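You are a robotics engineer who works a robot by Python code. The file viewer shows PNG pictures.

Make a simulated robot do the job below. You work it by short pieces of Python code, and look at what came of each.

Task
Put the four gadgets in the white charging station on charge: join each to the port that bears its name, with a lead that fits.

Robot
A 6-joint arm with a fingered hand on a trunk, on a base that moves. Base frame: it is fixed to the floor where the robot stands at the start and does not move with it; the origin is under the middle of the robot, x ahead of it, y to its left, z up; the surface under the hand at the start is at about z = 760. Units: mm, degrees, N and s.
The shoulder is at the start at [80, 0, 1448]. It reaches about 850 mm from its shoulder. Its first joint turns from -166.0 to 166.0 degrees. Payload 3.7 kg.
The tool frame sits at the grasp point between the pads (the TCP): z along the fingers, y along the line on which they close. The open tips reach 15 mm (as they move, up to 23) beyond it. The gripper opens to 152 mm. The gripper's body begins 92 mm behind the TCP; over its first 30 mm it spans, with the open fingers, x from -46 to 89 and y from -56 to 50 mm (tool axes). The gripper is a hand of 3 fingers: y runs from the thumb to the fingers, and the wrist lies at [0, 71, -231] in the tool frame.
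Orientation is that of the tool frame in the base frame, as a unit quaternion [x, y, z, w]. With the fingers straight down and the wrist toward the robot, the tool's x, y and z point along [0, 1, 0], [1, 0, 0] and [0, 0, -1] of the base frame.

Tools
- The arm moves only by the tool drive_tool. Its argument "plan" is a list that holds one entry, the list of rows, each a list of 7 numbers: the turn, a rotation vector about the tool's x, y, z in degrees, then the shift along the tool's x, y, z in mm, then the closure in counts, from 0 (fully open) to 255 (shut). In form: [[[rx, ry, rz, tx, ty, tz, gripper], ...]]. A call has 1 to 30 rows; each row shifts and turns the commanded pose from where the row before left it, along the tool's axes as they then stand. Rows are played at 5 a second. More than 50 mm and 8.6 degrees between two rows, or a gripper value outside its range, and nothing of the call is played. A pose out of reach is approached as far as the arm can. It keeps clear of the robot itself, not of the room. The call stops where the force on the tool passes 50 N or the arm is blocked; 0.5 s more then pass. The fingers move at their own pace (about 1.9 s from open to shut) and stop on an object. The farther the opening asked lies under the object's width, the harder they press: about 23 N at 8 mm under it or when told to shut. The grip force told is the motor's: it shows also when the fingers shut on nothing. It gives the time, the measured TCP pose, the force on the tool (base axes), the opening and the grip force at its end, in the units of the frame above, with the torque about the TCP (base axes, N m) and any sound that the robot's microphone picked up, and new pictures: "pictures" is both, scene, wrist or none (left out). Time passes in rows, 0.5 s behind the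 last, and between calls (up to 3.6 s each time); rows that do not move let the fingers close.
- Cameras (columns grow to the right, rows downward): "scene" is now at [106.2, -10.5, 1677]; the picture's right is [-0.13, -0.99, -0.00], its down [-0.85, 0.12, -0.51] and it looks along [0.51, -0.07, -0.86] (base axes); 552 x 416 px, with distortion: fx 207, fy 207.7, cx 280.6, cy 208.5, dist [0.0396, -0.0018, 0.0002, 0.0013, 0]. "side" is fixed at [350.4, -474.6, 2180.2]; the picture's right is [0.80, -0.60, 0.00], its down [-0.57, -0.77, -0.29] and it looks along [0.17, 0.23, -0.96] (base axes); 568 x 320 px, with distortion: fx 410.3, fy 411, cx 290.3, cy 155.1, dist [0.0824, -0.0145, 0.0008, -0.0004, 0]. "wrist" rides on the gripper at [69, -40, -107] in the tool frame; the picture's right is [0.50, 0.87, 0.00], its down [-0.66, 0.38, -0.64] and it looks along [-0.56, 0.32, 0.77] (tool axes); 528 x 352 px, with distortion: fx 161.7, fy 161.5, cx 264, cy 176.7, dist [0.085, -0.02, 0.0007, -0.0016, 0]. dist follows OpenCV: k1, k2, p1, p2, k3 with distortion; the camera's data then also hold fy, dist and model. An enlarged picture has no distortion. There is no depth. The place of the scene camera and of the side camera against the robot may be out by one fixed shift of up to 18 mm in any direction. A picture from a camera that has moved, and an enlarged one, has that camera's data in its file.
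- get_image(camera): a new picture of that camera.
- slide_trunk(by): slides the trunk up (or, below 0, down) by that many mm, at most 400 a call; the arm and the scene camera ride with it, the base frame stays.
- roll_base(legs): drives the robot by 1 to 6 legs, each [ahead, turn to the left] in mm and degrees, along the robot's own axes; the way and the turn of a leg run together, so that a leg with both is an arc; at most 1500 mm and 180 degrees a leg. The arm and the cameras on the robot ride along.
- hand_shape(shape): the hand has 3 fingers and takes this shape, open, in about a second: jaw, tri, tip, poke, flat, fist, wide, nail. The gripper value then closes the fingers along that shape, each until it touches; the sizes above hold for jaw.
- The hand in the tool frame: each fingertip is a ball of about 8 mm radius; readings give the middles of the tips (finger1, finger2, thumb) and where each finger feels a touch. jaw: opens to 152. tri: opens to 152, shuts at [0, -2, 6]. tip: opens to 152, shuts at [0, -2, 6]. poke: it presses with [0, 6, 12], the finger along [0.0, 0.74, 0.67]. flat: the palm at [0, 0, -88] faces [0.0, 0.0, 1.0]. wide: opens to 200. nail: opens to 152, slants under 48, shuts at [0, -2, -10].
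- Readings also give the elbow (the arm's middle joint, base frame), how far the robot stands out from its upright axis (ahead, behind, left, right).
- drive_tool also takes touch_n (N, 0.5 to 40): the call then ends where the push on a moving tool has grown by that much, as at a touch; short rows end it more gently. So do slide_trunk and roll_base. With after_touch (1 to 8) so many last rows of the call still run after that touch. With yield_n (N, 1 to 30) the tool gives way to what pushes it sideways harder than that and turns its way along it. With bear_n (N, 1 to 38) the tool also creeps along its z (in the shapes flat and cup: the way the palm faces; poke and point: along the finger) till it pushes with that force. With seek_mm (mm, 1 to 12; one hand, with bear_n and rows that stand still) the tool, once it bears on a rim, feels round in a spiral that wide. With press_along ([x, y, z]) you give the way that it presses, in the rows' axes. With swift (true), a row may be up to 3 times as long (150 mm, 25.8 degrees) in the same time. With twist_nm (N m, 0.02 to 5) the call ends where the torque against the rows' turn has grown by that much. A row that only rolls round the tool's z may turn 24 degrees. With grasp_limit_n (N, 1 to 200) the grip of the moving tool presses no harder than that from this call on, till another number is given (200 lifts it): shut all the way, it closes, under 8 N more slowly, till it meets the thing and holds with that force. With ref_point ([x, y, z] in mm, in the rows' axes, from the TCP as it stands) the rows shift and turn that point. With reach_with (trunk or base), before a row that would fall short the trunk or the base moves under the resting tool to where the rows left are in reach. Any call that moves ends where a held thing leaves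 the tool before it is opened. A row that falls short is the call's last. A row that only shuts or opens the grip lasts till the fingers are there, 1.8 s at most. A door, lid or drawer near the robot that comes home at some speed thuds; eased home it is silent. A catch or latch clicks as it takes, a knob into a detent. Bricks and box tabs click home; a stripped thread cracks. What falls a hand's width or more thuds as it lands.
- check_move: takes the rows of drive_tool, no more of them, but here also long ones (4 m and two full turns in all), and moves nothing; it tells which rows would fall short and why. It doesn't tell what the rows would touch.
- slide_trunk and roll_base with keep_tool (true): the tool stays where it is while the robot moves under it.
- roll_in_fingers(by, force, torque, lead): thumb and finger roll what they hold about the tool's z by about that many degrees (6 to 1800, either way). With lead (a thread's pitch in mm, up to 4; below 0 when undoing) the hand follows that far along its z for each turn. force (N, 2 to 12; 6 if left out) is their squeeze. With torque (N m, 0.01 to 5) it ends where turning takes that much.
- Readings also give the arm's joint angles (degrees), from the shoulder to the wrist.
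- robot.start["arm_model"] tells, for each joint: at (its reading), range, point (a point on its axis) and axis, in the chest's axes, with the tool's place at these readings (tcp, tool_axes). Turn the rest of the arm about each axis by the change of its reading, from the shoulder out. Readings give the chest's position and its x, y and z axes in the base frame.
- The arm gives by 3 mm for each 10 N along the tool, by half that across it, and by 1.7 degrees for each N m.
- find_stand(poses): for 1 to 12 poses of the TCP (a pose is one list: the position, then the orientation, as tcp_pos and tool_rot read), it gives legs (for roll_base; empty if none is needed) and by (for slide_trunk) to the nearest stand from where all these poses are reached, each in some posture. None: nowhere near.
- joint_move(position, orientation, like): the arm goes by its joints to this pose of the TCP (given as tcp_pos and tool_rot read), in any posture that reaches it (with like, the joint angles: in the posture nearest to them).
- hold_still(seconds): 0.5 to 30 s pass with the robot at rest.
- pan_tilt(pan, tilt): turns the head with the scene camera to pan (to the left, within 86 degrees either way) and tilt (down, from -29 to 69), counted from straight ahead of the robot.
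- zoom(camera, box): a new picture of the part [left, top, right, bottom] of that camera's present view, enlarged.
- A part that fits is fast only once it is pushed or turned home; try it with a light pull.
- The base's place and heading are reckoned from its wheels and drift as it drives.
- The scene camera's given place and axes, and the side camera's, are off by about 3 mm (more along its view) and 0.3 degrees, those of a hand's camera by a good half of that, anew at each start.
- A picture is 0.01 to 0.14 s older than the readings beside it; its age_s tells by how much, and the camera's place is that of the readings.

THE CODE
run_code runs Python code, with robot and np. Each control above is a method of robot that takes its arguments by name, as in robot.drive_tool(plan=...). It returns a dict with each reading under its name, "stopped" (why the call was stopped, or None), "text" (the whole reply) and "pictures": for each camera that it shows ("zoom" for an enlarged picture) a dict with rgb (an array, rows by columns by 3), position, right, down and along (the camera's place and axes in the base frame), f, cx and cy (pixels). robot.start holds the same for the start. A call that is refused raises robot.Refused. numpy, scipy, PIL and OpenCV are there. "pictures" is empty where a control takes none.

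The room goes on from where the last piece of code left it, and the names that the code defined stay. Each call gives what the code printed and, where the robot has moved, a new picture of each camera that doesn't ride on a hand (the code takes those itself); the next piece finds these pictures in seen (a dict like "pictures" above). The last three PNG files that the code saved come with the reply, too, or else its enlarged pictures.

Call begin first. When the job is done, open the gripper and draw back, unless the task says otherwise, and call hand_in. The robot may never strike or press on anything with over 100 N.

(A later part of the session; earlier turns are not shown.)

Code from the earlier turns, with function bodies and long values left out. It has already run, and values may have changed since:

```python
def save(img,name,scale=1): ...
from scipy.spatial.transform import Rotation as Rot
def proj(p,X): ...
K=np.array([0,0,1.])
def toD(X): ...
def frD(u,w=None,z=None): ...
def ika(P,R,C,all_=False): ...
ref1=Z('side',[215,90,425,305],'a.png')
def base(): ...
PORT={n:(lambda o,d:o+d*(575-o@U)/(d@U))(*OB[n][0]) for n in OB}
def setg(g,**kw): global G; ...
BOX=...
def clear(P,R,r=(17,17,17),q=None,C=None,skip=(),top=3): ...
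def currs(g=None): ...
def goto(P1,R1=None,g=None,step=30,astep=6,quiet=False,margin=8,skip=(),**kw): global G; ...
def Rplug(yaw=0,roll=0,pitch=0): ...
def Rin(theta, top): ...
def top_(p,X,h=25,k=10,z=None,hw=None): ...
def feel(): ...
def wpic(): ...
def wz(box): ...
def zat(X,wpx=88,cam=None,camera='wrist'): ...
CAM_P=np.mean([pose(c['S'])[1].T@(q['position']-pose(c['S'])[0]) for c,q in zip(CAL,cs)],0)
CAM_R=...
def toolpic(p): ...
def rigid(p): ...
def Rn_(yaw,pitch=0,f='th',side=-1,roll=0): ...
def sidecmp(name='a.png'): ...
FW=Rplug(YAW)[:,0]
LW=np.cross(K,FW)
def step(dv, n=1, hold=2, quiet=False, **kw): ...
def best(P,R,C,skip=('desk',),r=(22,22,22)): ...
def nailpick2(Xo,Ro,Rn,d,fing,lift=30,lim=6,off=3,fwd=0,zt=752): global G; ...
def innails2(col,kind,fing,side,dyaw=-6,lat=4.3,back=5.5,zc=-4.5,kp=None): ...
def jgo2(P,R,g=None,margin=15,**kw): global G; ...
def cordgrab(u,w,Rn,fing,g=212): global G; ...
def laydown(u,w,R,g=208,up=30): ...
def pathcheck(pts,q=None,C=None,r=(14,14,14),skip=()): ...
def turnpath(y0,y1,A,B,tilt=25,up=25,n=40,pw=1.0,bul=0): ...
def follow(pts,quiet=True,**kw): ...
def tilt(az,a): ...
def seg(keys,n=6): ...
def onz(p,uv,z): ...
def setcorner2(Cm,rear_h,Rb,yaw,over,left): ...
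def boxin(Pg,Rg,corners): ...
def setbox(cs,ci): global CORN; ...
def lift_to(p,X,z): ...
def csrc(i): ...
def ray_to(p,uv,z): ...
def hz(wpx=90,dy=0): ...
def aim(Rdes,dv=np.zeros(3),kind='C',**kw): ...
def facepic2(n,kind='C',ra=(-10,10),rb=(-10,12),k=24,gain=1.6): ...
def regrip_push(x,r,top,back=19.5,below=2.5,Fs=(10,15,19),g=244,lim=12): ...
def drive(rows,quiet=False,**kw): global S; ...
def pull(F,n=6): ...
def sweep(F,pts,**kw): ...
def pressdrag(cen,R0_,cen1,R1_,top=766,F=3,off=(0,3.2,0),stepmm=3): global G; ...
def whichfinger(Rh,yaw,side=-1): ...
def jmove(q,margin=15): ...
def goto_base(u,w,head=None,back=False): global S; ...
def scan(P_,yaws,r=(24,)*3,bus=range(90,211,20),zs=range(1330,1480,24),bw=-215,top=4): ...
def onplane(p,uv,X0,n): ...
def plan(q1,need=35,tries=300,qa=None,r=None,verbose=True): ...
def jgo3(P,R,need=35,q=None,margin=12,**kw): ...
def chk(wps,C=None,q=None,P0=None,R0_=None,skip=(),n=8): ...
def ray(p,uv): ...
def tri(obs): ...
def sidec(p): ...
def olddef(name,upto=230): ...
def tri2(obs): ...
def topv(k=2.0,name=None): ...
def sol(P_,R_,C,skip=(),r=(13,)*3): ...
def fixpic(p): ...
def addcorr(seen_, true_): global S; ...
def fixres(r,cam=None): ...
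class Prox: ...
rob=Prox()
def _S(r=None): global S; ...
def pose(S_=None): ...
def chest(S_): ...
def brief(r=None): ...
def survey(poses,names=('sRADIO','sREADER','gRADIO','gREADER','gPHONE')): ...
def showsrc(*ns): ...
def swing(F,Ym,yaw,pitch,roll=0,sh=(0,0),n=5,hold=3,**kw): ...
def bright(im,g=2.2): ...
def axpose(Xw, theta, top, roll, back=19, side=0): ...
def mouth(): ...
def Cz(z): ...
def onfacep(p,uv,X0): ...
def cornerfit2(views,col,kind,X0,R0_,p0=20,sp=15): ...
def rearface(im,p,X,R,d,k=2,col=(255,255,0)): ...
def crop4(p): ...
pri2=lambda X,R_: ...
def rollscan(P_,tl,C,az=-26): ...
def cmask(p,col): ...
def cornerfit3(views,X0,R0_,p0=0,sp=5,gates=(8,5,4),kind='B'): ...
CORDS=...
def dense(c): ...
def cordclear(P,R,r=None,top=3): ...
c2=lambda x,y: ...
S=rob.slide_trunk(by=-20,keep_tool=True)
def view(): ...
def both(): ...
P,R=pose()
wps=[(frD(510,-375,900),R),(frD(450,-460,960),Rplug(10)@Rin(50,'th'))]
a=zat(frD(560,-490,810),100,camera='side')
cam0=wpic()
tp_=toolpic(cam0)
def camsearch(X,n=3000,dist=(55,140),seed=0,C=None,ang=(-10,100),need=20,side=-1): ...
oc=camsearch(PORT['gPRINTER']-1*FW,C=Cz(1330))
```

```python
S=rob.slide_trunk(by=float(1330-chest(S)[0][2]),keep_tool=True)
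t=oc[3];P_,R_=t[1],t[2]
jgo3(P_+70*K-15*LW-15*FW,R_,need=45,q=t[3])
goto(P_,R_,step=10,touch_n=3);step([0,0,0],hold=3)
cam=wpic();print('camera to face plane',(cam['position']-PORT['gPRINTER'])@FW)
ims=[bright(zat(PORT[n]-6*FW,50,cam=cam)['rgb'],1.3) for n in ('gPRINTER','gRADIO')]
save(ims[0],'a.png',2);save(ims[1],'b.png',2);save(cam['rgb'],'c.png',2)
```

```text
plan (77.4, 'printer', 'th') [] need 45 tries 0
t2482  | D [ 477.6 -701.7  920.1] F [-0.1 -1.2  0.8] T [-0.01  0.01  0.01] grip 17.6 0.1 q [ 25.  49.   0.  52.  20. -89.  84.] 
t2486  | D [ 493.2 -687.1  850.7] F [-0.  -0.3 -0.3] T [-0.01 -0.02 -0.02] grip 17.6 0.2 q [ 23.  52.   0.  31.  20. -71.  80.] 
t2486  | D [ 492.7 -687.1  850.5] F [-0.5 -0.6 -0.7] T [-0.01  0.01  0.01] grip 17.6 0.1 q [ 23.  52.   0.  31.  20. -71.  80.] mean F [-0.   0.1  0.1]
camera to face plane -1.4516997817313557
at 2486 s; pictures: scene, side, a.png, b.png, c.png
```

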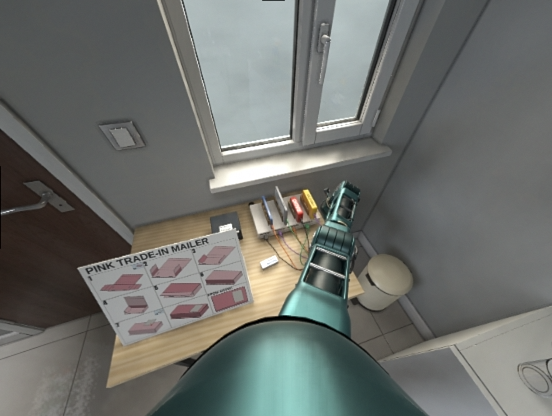

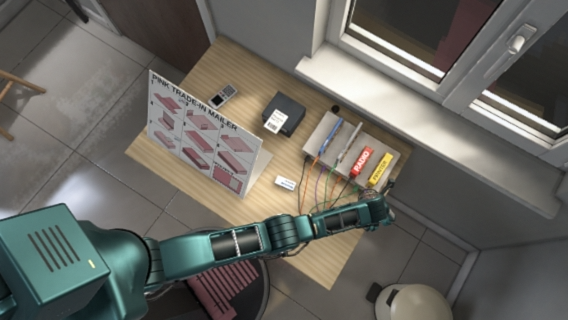

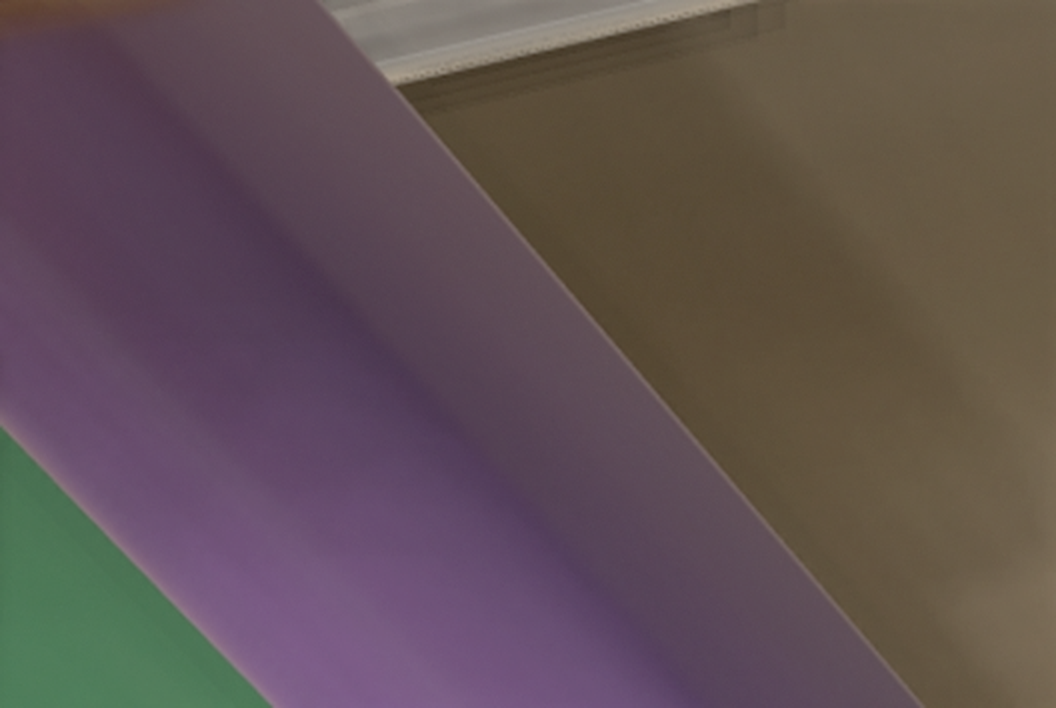

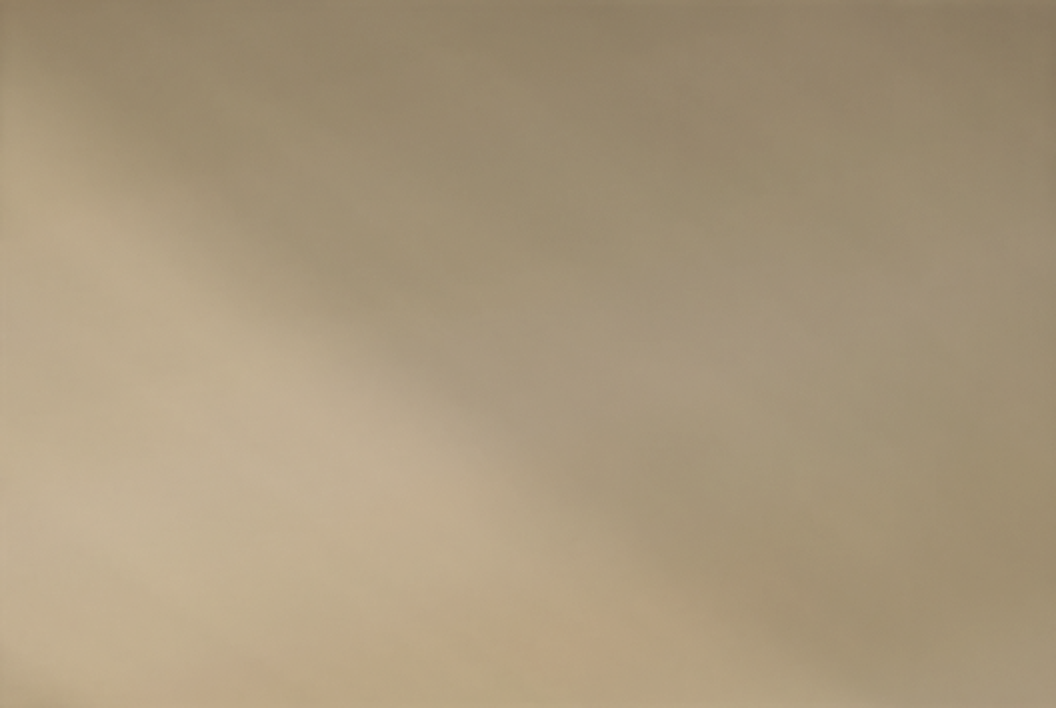

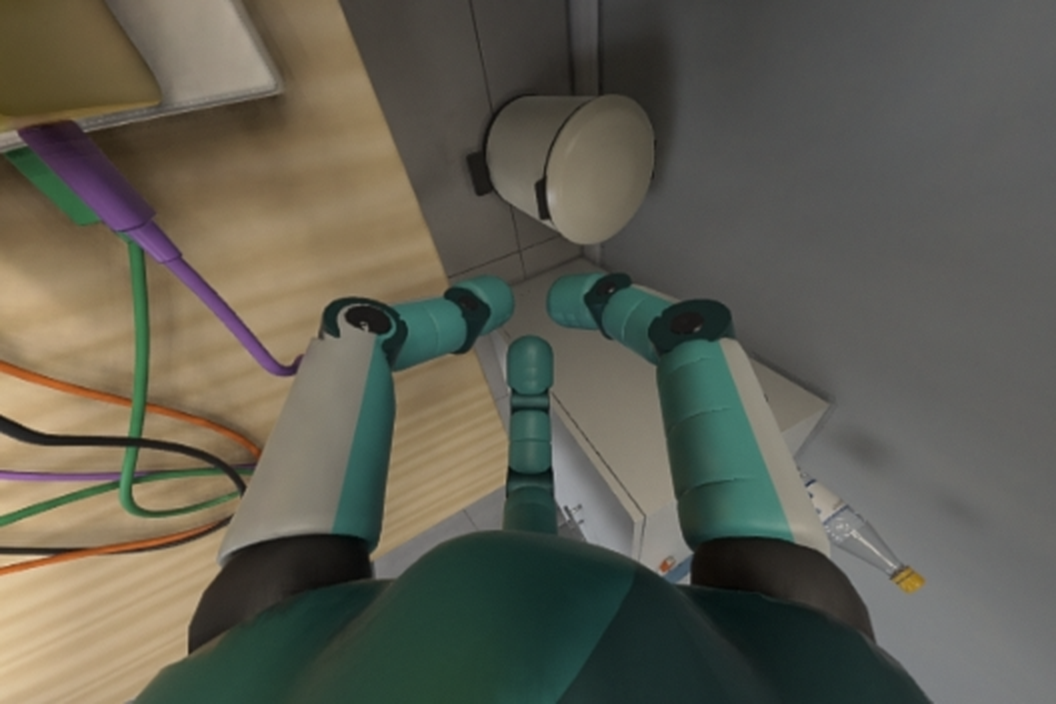

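```python
def zb_(box): return rob.zoom(camera='wrist',box=[float(x) for x in box])['pictures']['zoom']
a=zb_([0,35,75,85])['rgb']
step(-4*FW+5*LW,2,3,True);cam=wpic();print((cam['position']-PORT['gPRINTER'])@FW)
u,v=proj(cam,PORT['gPRINTER']);print(u,v)
b=zb_([max(0,u-37),v-28,max(0,u-37)+75,v+22])['rgb']
save(bright(a,1.6),'a.png',2);save(bright(b,1.6),'b.png',2)
```

```text
-4.756402223782519
37.96055338922346 48.54475917015699
at 2488 s; pictures: scene, side, a.png, b.png
```

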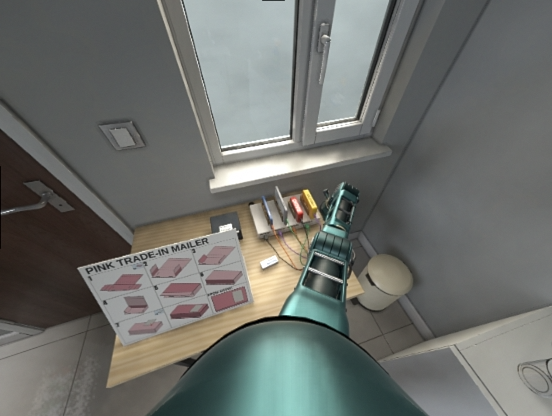

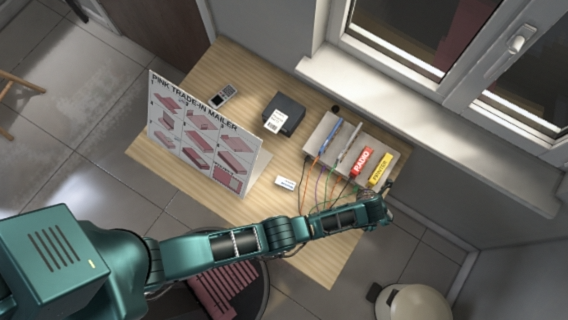

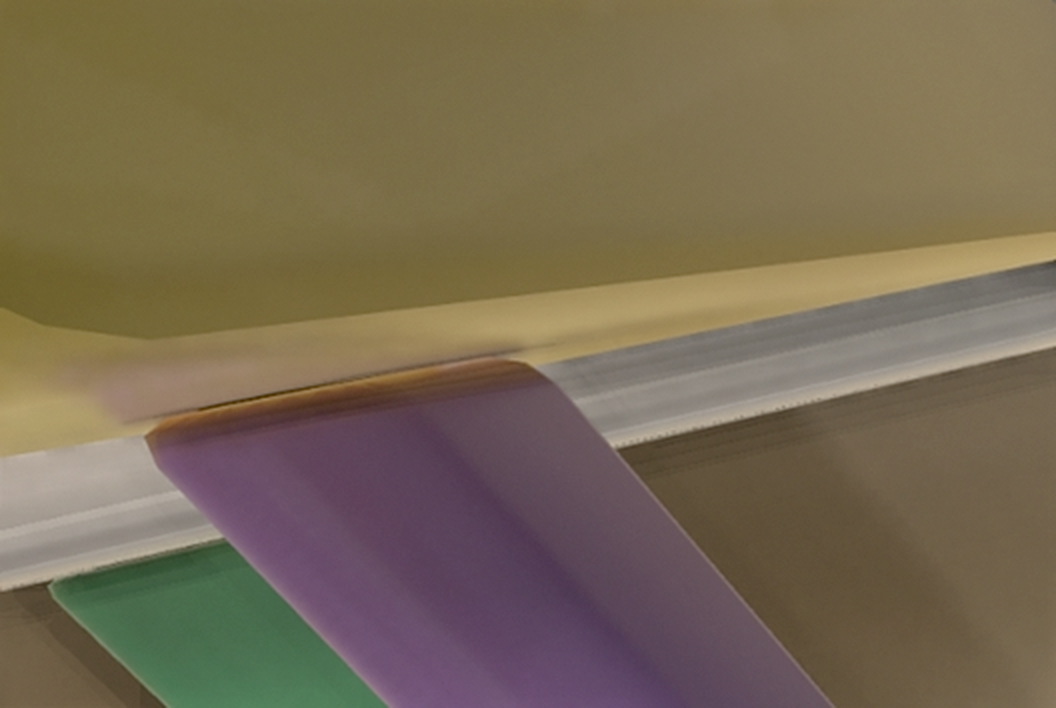

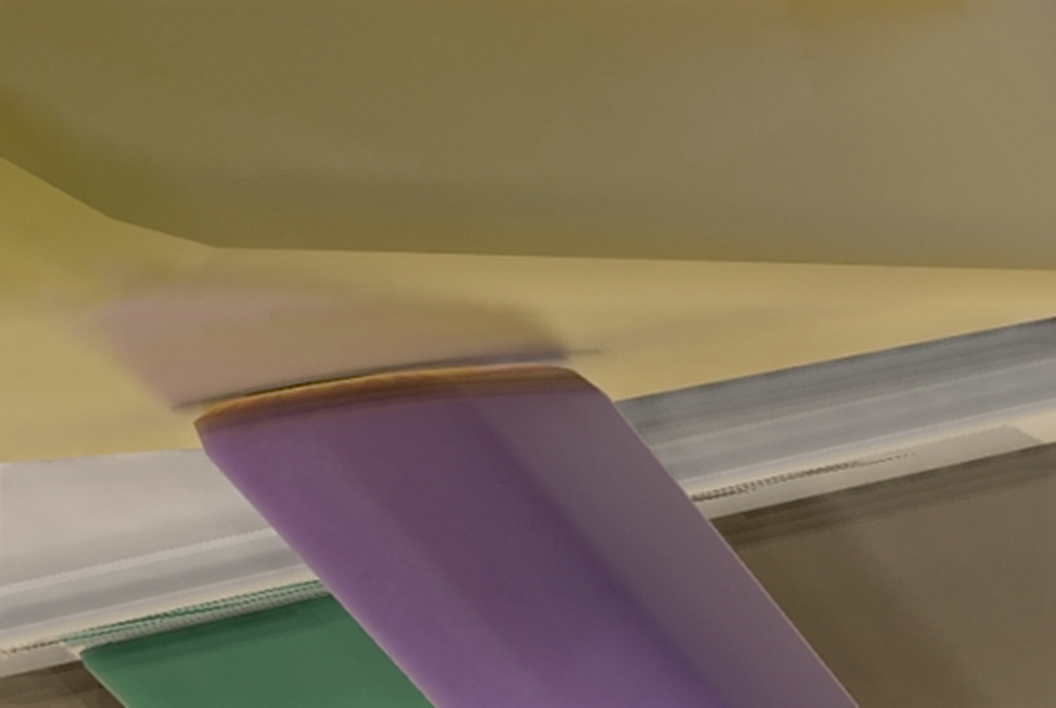

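```python
P,R=pose();goto(P+80*K-20*FW,R,step=15,quiet=True)
S=rob.slide_trunk(by=float(1375-chest(S)[0][2]))
setg(155,grasp_limit_n=200)
jgo3(frD(400,-420,910),Rn_(112),need=40,q=[10,12,0,100,30,-85,130])
CORDS['bS']=[(533,-376,779),(500,-390,770),(460,-402,763),(420,-428,762),(375,-465,765)]
CORDS['oG']=[(545,-409,839),(515,-409,826),(490,-416,803),(460,-430,778),(420,-446,763)]
goto(frD(430,-365,835),Rn_(103),step=12)
pz=rigid(zat(frD(440,-360,779),200));save(top_(pz,frD(440,-365,779),55,8,hw=65),'a.png');save(wpic()['rgb'],'b.png',2)
```

```text
plan (69.9, 'reader', 'th') [] need 40 tries 0
t2495  | D [ 400.  -418.7  911.3] F [-0.3 -0.4 -0.6] T [ 0.02 -0.02 -0.02] grip 59.6 0.0 q [ 11.  10.   0. 108.  29. -90. 139.] 
t2497  | D [ 430.3 -363.8  833.9] F [-0.6 -0.1  0. ] T [ 0.   -0.04 -0.03] grip 59.6 0.1 q [ -1.   8.   0.  95.  19. -67. 151.]
at 2497 s; pictures: scene, side, a.png, b.png
```

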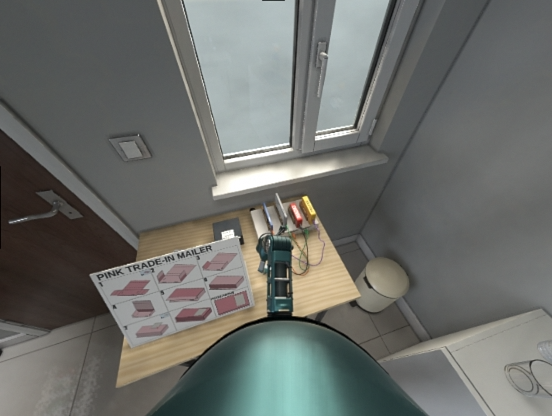

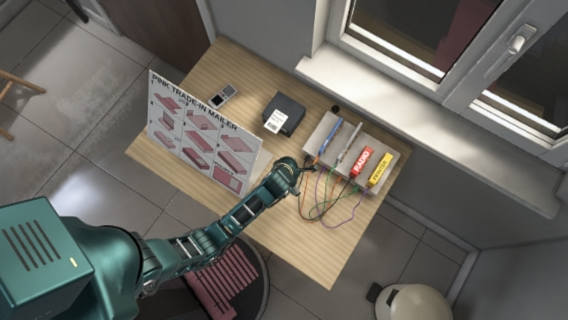

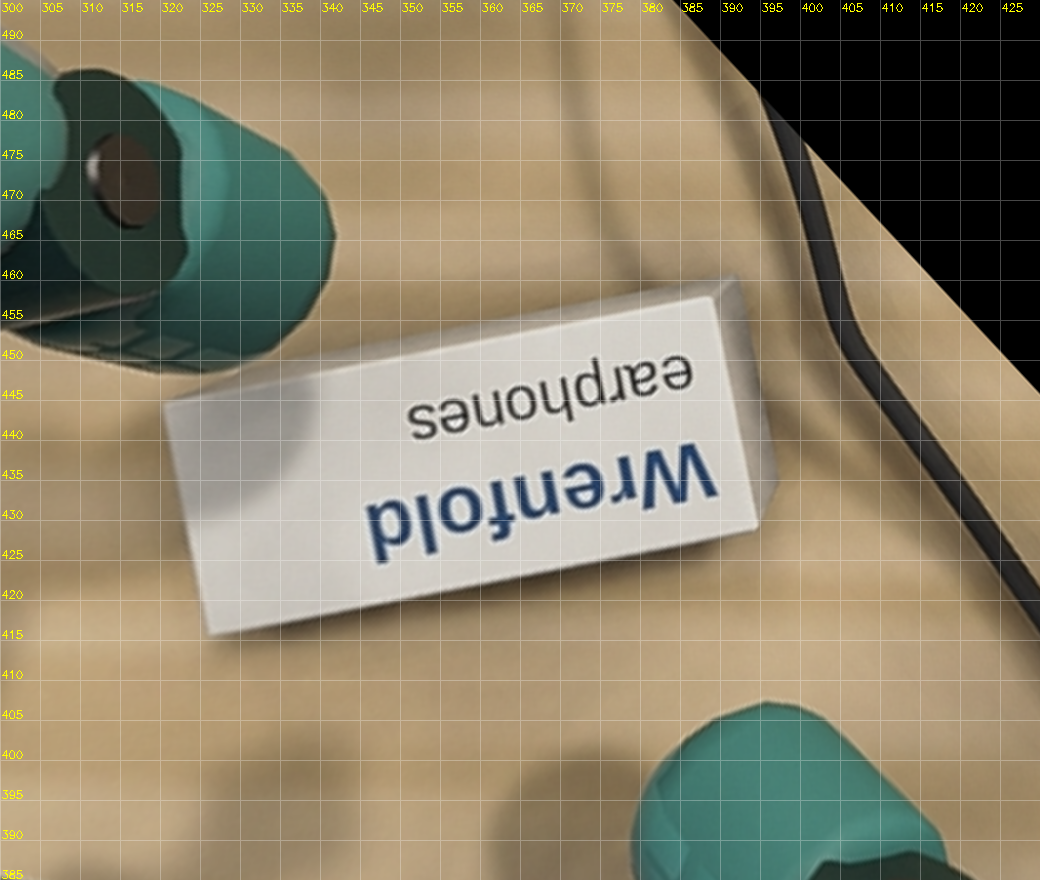

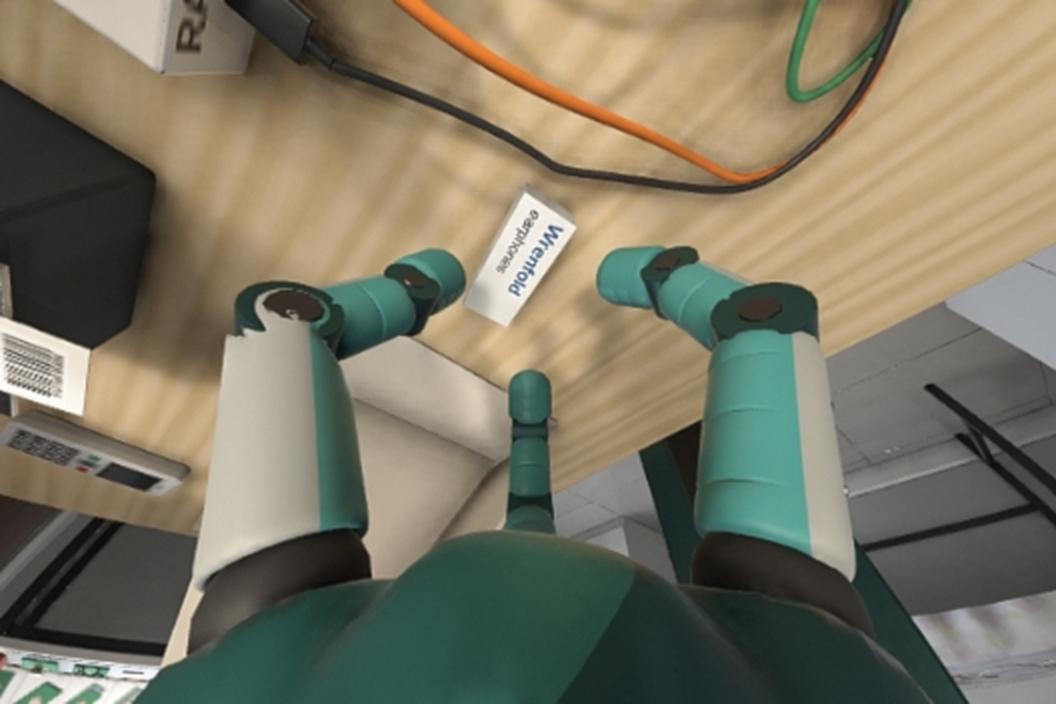

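```python
BOXN=np.array([[429,-394.7],[415.7,-326],[444.5,-320.5],[458,-389]]);setbox(BOXN,0)
bc=BOXN.mean(0);Rb=Rn_(101);Pb=frD(bc[0],bc[1],0)+8.3*Rb[:,1]
Pb[2]=800;goto(Pb,Rb,step=10,margin=3,quiet=True)
Pb[2]=781;goto(Pb,Rb,step=3,margin=-99,touch_n=2.5)
G=215;drive([[0,0,0,0,0,0,G]]*8,grasp_limit_n=5);feel()
Pb0,Rb0=pose();ch=Rb0.T@(frD(bc[0],bc[1],779)-Pb0)
step(5*K,2,0,True)
Rb=Rn_(119);Pb=frD(446,-360,779)-Rb@ch
goto(Pb+[0,0,5],Rb,step=3,astep=3,skip=('ear','desk'),margin=3,quiet=True)
goto(Pb+[0,0,-4],Rb,step=1,skip=('ear','desk'),margin=0,touch_n=2)
setg(172,grasp_limit_n=200);drive([[0,0,0,0,0,0,G]]*3,True)
step(14*K,3,0,True);step(40*K-10*LW,4,1)
pz=rigid(zat(frD(446,-360,775),200))
save(top_(pz,frD(445,-365,779),55,8,hw=65),'a.png')
```

```text
t2500  | D [ 428.6 -360.2  780. ] F [-0.1 -0.2  0.6] T [-0.01  0.    0.  ] grip 59.6 0.1 q [ -2.   7.   0.  84.  19. -55. 150.] 
t2503  | D [ 428.3 -360.2  780.1] F [ 1.3 -1.2 -0.7] T [ 0.    0.01 -0.01] grip 36.0 4.9 q [ -2.   7.   0.  84.  19. -55. 150.] mean F [-0.  -0.2  0.1]
tips [[23.1, 12.6, 6.0], [-22.1, 13.2, 5.8], [0.5, -27.2, 7.4]] touch [[22.8, 7.9, 8.6], [-22.9, 7.9, 10.0], [-0.2, -22.6, 7.2]]
  tipsD [[420.1, -385.3, 774.2], [411.2, -341.0, 774.4], [455.1, -355.7, 772.6]]  touchD [[424.7, -384.1, 771.5], [416.2, -339.2, 770.1], [450.4, -355.9, 772.8]]
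t2508 STOP: stopped in row 9: the force on the tool changed by as much as was aske | D [ 438.  -364.6  780.3] F [-0.1  0.4  0.5] T [-0.   -0.01 -0.06] grip 36.0 5.0 q [  1.  11.   0.  78.  31. -63. 126.] 
t2512  | D [ 436.7 -373.2  836.2] F [-0.3  0.  -0.5] T [0.01 0.01 0.01] grip 49.8 0.1 q [  3.  11.   0.  90.  30. -74. 132.]
at 2512 s; pictures: scene, side, a.png
```

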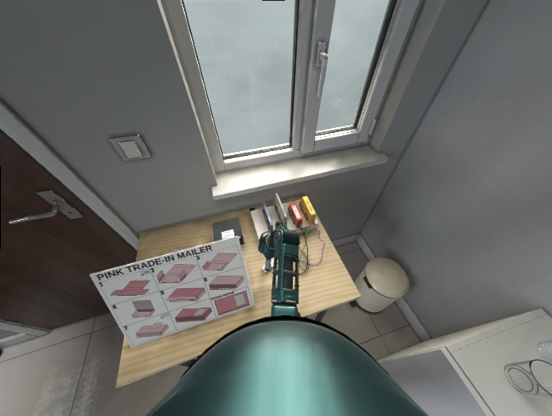

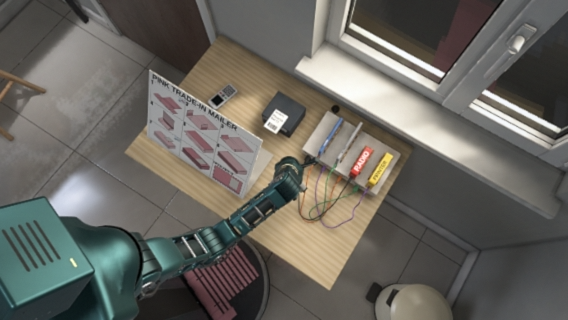

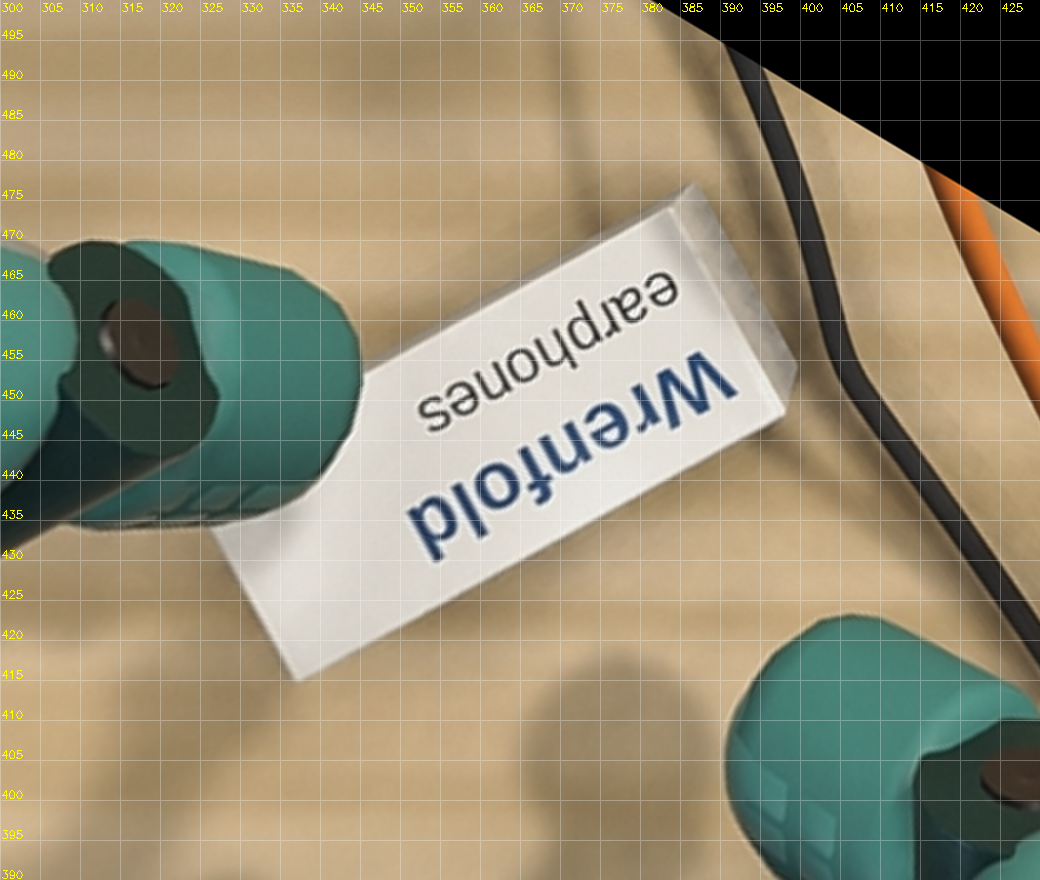

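```python
setbox([[448.5,-398],[415,-337],[440.5,-323],[474,-384]],0)
goto(frD(380,-430,920),Rn_(120),step=25,quiet=True)
S=rob.slide_trunk(by=90)
print(S['head pan, tilt'])
r_=rob.pan_tilt(pan=-85,tilt=55);pR=r_['pictures']['scene'];save(pR['rgb'],'a.png',2)
r_=rob.pan_tilt(pan=85,tilt=55);pL=r_['pictures']['scene'];save(pL['rgb'],'b.png',2)
S=rob.pan_tilt(pan=0,tilt=69)
sd=sidec(rob.zoom(camera='side',box=[90,200,300,320])['pictures']['zoom']);save(bright(sd['rgb'],1.5),'c.png',2)
print({k:v for k,v in rob.start.items() if k not in ('pictures','text','arm_model')})
print(rob.start['arm_model'])
```

```text
[0.1, 50.1]
{'stopped': None, 'clock': 0.0, 'tcp_pos': [464.0, -251.3, 922.9], 'tool_rot': [0.707, 0.707, 0.0, 0.0], 'wrist_force': [-0.1, 0.6, -0.1], 'wrist_torque': [-0.02, -0.02, -0.03], 'grip_width': 151.8, 'grip_force': 0.1, 'shape': 'jaw', 'fingertips': [[73.0, 42.5, 6.5], [-72.7, 42.3, 6.4], [0.1, -83.3, 5.4]], 'joint angles': [28.9, 45.2, 0.0, 35.1, -20.1, -115.2, -31.8], 'elbow': [312.7, -127.7, 1228.6], 'trunk travel left (down, up)': [-808.0, 32.0], 'robot x, y, heading': [-1.5, -1.7, -0.2], 'stands out': [595.0, 268.0, 304.0, 336.0], 'chest position': [0.3, -0.2, 1449.5], 'chest axes': [[1.0, 0.0, 0.0], [0.0, 1.0, 0.0001], [0.0, -0.0001, 1.0]], 'head pan, tilt': [-7.7, 59.1]}
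{'at': [28.95, 45.15, 0.0, 35.14, -20.11, -115.17, -31.81], 'range': [[-164.0, 164.0], [-66.0, 124.0], [0.0, 0.0], [2.0, 147.0], [-164.0, 164.0], [-115.0, 55.0], [-172.0, 172.0]], 'point': [[79.9, 0.1, 98.3], [80.0, 0.1, 0.1], [143.5, -35.0, -72.1], [313.3, -129.0, -215.8], [380.4, -166.1, -264.4], [533.9, -251.0, -294.4], [488.9, -251.0, -348.0]], 'axis': [[0.0, -0.0001, -1.0], [-0.484, -0.8751, 0.0001], [0.0, 0.0, 0.0], [-0.484, -0.8751, 0.0001], [0.8625, -0.4771, -0.1685], [-0.4038, -0.8497, 0.3389], [-0.6427, -0.0001, -0.7661]], 'slides': [False, False, False, False, False, False, False], 'tcp': [463.2, -251.0, -525.0], 'tool_axes': [[0.0, 1.0, -0.0002], [1.0, 0.0, 0.0001], [0.0001, -0.0002, -1.0]]}
at 2522 s; pictures: scene, side, a.png, b.png, c.png
```

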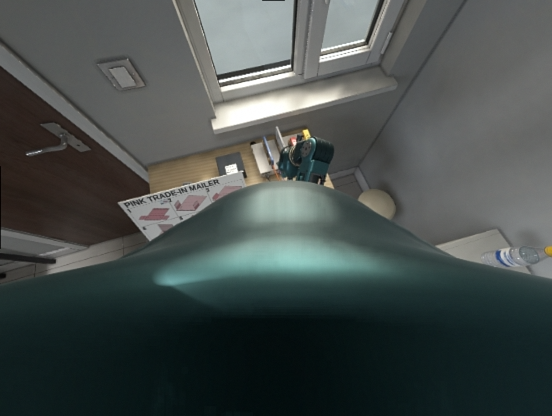

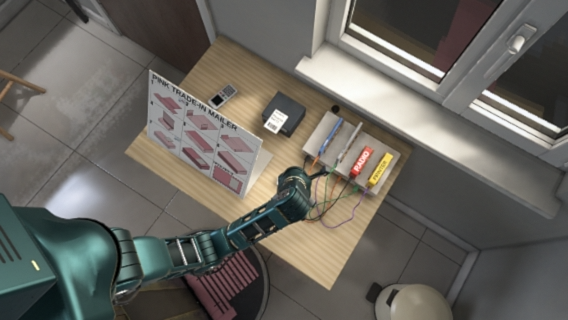

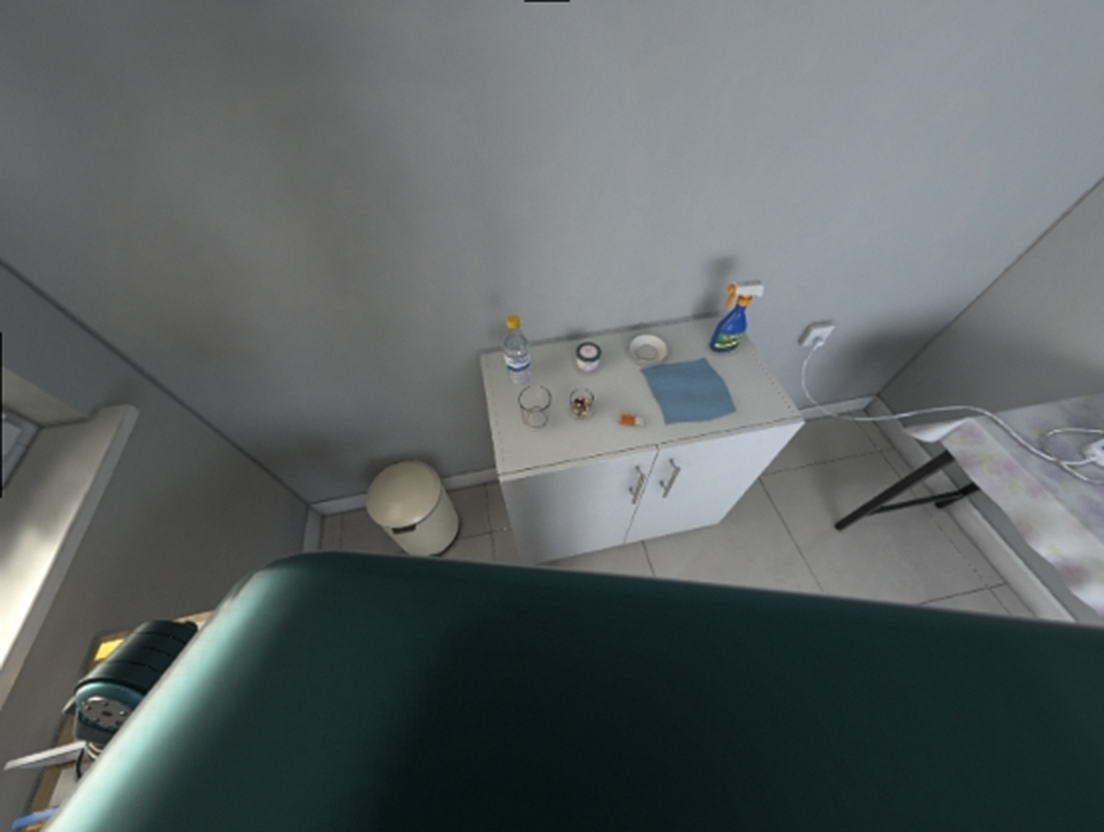

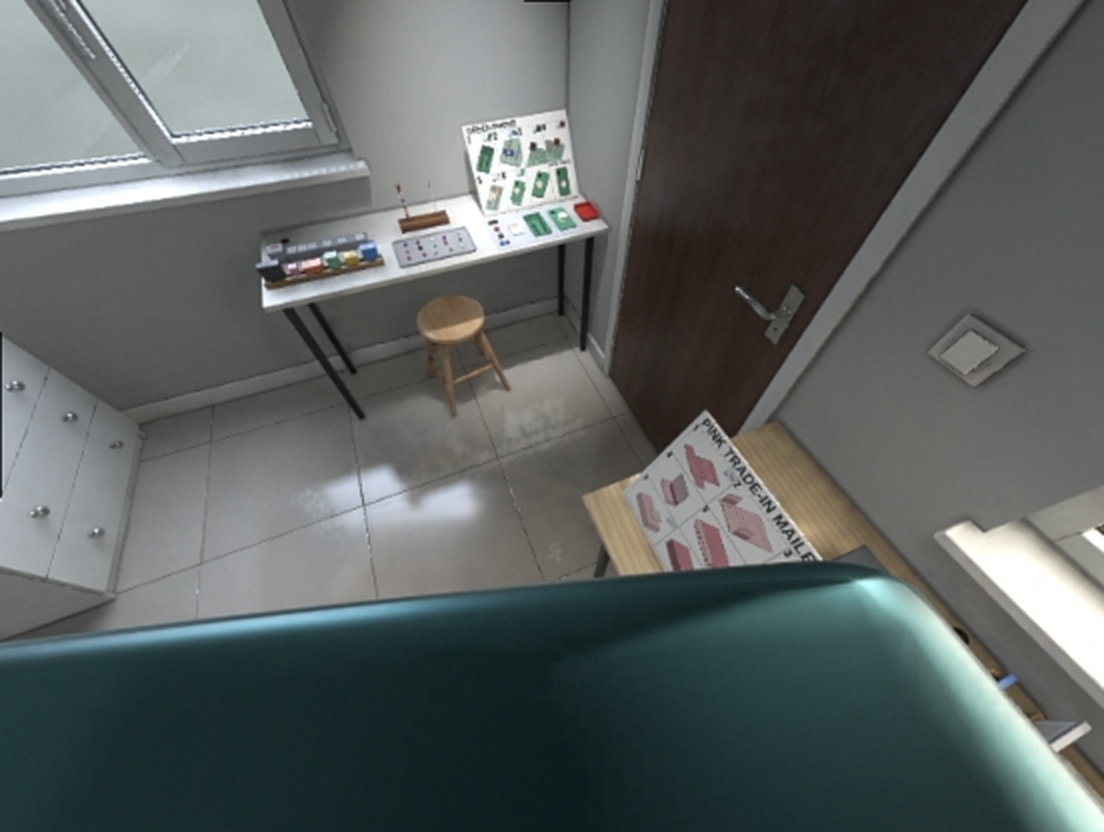

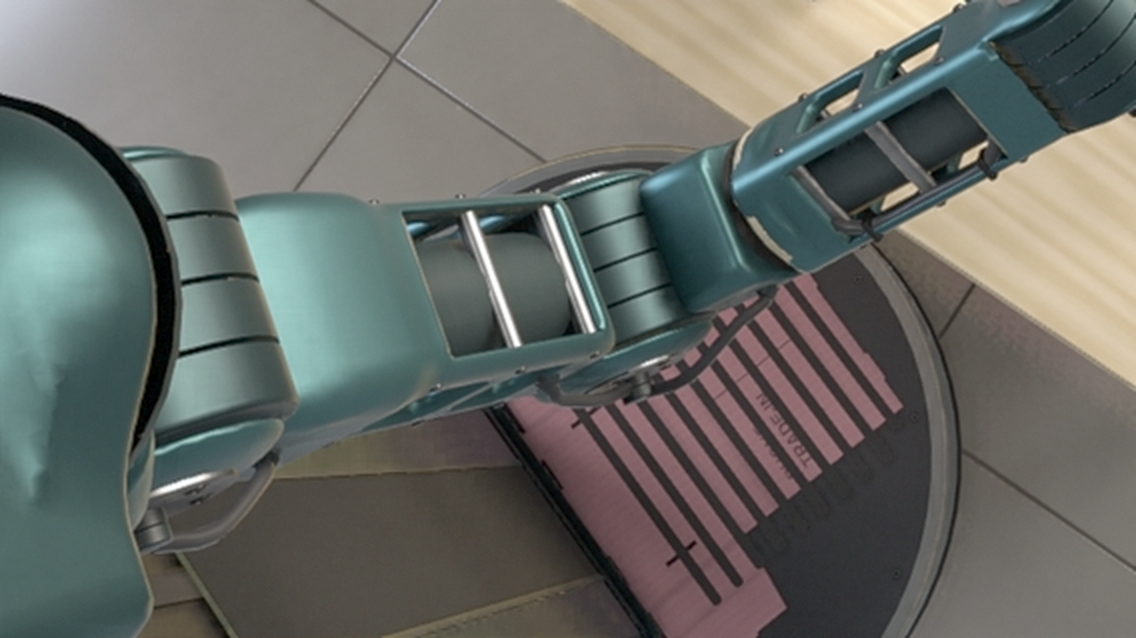

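```python
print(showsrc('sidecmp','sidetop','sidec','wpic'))
try: print(csrc.__doc__)
except Exception as e: print(e)
p=rob.get_image(camera='scene')['pictures']['scene'];save(p['rgb'],'a.png',2)
p=rob.get_image(camera='side')['pictures']['side'];save(p['rgb'],'b.png',2)
sidecmp()
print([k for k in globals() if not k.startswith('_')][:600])
```

```text
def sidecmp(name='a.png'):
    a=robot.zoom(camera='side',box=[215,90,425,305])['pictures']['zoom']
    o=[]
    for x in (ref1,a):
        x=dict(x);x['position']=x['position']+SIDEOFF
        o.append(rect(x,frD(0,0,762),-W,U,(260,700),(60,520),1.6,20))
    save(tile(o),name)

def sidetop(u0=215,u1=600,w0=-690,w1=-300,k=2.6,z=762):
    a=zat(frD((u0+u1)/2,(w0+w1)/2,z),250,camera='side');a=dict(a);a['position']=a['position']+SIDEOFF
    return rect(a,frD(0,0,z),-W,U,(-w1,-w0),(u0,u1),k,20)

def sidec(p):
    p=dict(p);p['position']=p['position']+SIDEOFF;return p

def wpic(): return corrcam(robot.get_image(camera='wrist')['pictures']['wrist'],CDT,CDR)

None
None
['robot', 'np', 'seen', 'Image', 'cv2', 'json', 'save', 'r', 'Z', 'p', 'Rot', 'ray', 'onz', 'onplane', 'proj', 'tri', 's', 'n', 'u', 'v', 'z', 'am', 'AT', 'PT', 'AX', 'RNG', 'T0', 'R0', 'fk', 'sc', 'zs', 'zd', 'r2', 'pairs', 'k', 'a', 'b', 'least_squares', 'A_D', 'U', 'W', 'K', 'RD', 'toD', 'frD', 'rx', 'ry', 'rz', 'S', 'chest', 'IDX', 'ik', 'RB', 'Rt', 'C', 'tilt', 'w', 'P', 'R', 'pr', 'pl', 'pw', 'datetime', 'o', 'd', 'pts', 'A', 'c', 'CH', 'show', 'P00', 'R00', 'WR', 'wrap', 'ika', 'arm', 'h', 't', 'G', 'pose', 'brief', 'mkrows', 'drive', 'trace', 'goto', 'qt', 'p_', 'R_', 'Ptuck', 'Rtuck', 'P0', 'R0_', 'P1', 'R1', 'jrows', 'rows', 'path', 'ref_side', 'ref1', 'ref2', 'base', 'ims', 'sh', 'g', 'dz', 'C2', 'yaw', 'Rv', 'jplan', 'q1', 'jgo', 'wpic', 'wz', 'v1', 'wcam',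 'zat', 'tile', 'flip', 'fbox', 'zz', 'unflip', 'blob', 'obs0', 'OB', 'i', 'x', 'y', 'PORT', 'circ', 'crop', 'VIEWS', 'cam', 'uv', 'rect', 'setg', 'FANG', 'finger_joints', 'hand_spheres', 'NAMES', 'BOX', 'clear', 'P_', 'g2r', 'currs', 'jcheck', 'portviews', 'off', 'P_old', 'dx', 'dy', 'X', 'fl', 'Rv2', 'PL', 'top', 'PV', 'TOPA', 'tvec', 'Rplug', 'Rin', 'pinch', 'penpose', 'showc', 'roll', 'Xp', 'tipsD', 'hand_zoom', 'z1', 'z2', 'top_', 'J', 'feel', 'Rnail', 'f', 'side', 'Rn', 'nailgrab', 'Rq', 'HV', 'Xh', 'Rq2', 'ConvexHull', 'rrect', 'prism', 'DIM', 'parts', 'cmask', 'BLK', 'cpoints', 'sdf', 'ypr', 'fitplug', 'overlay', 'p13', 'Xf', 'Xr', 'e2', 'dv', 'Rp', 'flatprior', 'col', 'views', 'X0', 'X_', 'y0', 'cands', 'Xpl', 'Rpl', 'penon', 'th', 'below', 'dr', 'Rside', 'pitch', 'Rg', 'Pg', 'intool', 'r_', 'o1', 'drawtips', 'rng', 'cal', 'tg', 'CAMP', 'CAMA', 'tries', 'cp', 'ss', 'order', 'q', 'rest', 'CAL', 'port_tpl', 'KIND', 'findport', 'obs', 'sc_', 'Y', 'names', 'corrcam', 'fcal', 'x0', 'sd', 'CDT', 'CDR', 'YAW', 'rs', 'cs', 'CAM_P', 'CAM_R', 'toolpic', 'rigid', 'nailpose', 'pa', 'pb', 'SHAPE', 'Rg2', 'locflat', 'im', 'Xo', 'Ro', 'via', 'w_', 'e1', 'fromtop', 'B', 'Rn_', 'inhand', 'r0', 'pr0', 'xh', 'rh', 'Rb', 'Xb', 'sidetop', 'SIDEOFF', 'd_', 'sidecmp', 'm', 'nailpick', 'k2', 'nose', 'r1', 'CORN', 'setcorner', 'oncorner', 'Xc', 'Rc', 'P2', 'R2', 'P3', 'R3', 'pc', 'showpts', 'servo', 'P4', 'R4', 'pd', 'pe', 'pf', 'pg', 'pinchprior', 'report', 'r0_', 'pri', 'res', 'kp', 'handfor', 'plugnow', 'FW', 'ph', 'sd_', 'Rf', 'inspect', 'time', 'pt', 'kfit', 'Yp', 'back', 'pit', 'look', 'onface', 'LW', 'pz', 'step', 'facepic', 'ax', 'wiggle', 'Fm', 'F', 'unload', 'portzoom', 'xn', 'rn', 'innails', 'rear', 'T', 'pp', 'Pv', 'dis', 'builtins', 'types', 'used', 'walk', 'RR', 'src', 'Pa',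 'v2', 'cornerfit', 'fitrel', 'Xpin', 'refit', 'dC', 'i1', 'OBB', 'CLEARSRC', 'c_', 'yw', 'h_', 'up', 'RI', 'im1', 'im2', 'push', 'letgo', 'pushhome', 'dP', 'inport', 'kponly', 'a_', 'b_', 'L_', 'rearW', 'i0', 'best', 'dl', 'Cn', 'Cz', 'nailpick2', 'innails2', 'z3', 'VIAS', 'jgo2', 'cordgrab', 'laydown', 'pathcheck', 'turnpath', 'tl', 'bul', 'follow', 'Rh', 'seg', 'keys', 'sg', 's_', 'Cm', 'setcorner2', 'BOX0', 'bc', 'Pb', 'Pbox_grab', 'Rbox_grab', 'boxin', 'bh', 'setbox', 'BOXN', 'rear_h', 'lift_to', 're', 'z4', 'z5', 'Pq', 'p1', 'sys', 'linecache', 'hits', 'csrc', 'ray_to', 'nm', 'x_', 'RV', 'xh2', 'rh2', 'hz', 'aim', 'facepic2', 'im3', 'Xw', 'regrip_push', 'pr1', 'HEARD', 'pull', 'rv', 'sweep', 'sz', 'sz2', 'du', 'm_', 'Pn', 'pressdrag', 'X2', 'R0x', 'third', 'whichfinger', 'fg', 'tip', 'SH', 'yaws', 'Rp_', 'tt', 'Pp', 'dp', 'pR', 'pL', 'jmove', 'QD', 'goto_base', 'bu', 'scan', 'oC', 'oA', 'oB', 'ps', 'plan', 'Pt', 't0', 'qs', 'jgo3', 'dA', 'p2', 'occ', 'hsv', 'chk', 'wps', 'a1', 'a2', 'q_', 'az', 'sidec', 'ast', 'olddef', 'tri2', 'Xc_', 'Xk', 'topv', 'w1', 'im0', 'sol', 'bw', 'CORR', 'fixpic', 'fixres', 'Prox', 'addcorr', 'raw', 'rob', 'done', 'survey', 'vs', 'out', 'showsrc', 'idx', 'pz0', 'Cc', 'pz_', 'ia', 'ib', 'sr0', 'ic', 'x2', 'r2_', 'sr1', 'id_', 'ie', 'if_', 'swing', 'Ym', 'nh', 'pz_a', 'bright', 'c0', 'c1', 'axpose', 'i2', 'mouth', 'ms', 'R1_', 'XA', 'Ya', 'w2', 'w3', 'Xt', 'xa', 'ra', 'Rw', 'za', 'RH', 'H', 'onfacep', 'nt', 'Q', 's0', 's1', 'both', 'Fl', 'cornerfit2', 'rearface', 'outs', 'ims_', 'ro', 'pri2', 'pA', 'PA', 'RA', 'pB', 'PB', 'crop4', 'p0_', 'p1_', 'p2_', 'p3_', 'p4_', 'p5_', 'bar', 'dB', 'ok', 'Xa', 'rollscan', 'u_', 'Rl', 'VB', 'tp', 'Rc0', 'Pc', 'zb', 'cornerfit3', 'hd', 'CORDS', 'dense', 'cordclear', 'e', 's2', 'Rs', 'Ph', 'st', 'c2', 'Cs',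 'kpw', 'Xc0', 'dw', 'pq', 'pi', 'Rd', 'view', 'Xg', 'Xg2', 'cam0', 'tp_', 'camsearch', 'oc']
at 2522 s; pictures: b.png, a.png
```

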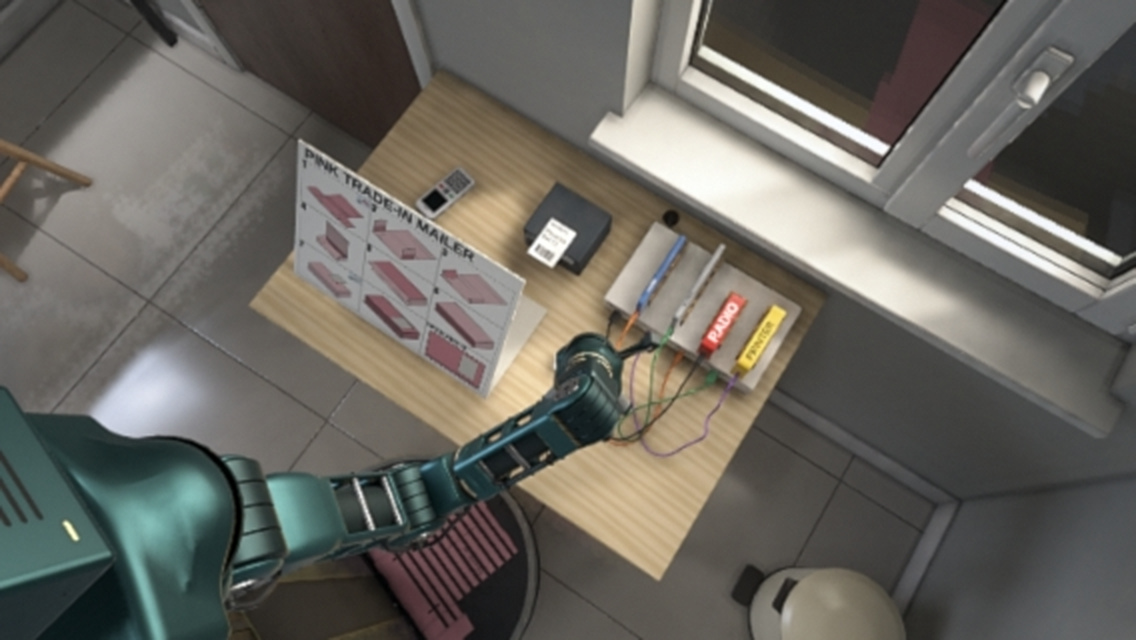

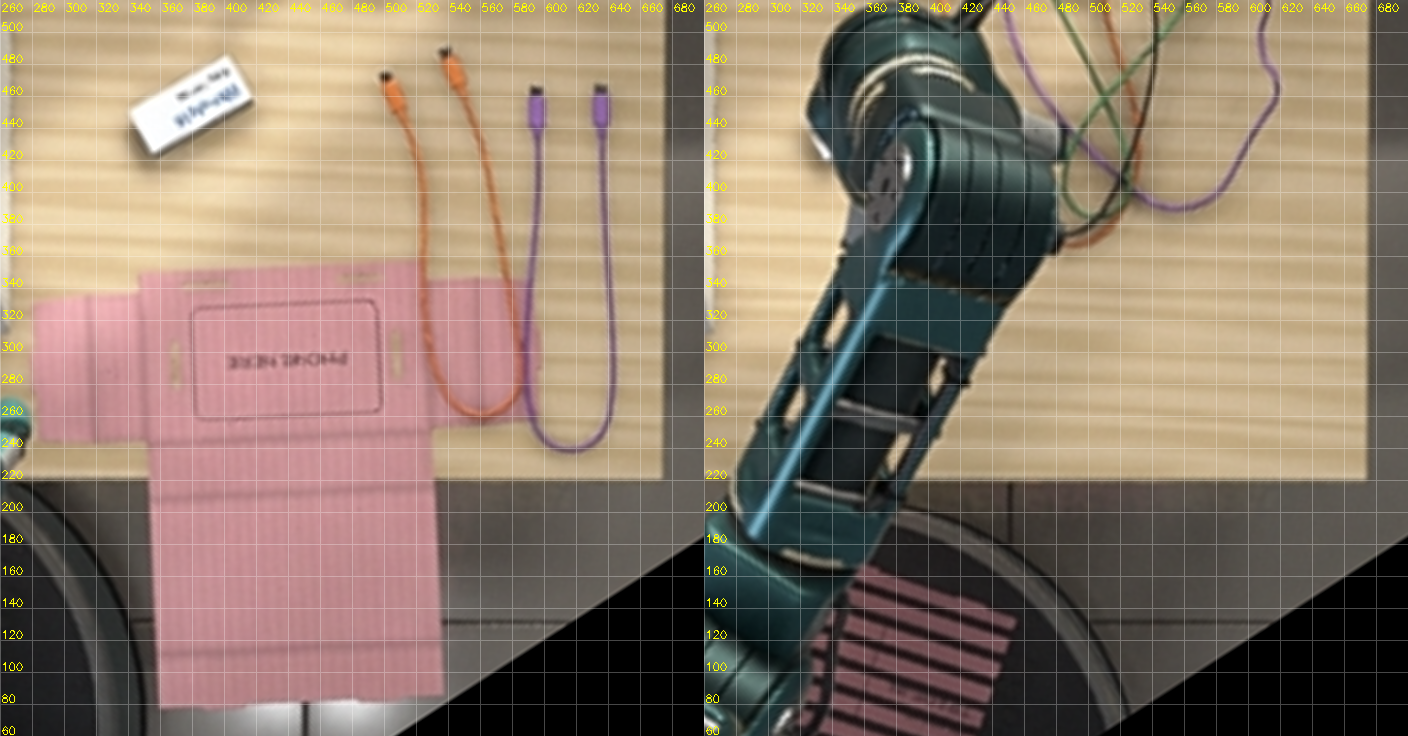

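```python
jmove([0,10,0,128,0,-65,120])
S=rob.roll_base(legs=[[-300,0]]);print(S['stopped'],S.get('heard'));base();brief()
p=rob.get_image(camera='side')['pictures']['side'];save(p['rgb'],'b.png',2)
p=rob.get_image(camera='scene')['pictures']['scene'];save(p['rgb'],'a.png',2)
```

```text
clearance (112.6, 'sign', 'th')
t2524  | D [ 482.5 -505.5 1196.9] F [ 0.3 -0.3 -1.2] T [-0.05  0.01  0.03] grip 49.8 0.1 q [ -0.  10.   0. 128.  -1. -65. 120.] 
None None
base D [-340. -188.] head D -15.4 chest [-344. -189. 1465.] out [613.0, 268.0, 304.0, 304.0]
t2527  | D [ 186.9 -417.5 1198.6] F [-0.   0.4  0.3] T [-0.02  0.04  0.01] grip 49.8 0.2 q [ -0.  10.   0. 128.  -1. -65. 120.]
at 2527 s; pictures: scene, side, b.png, a.png
```

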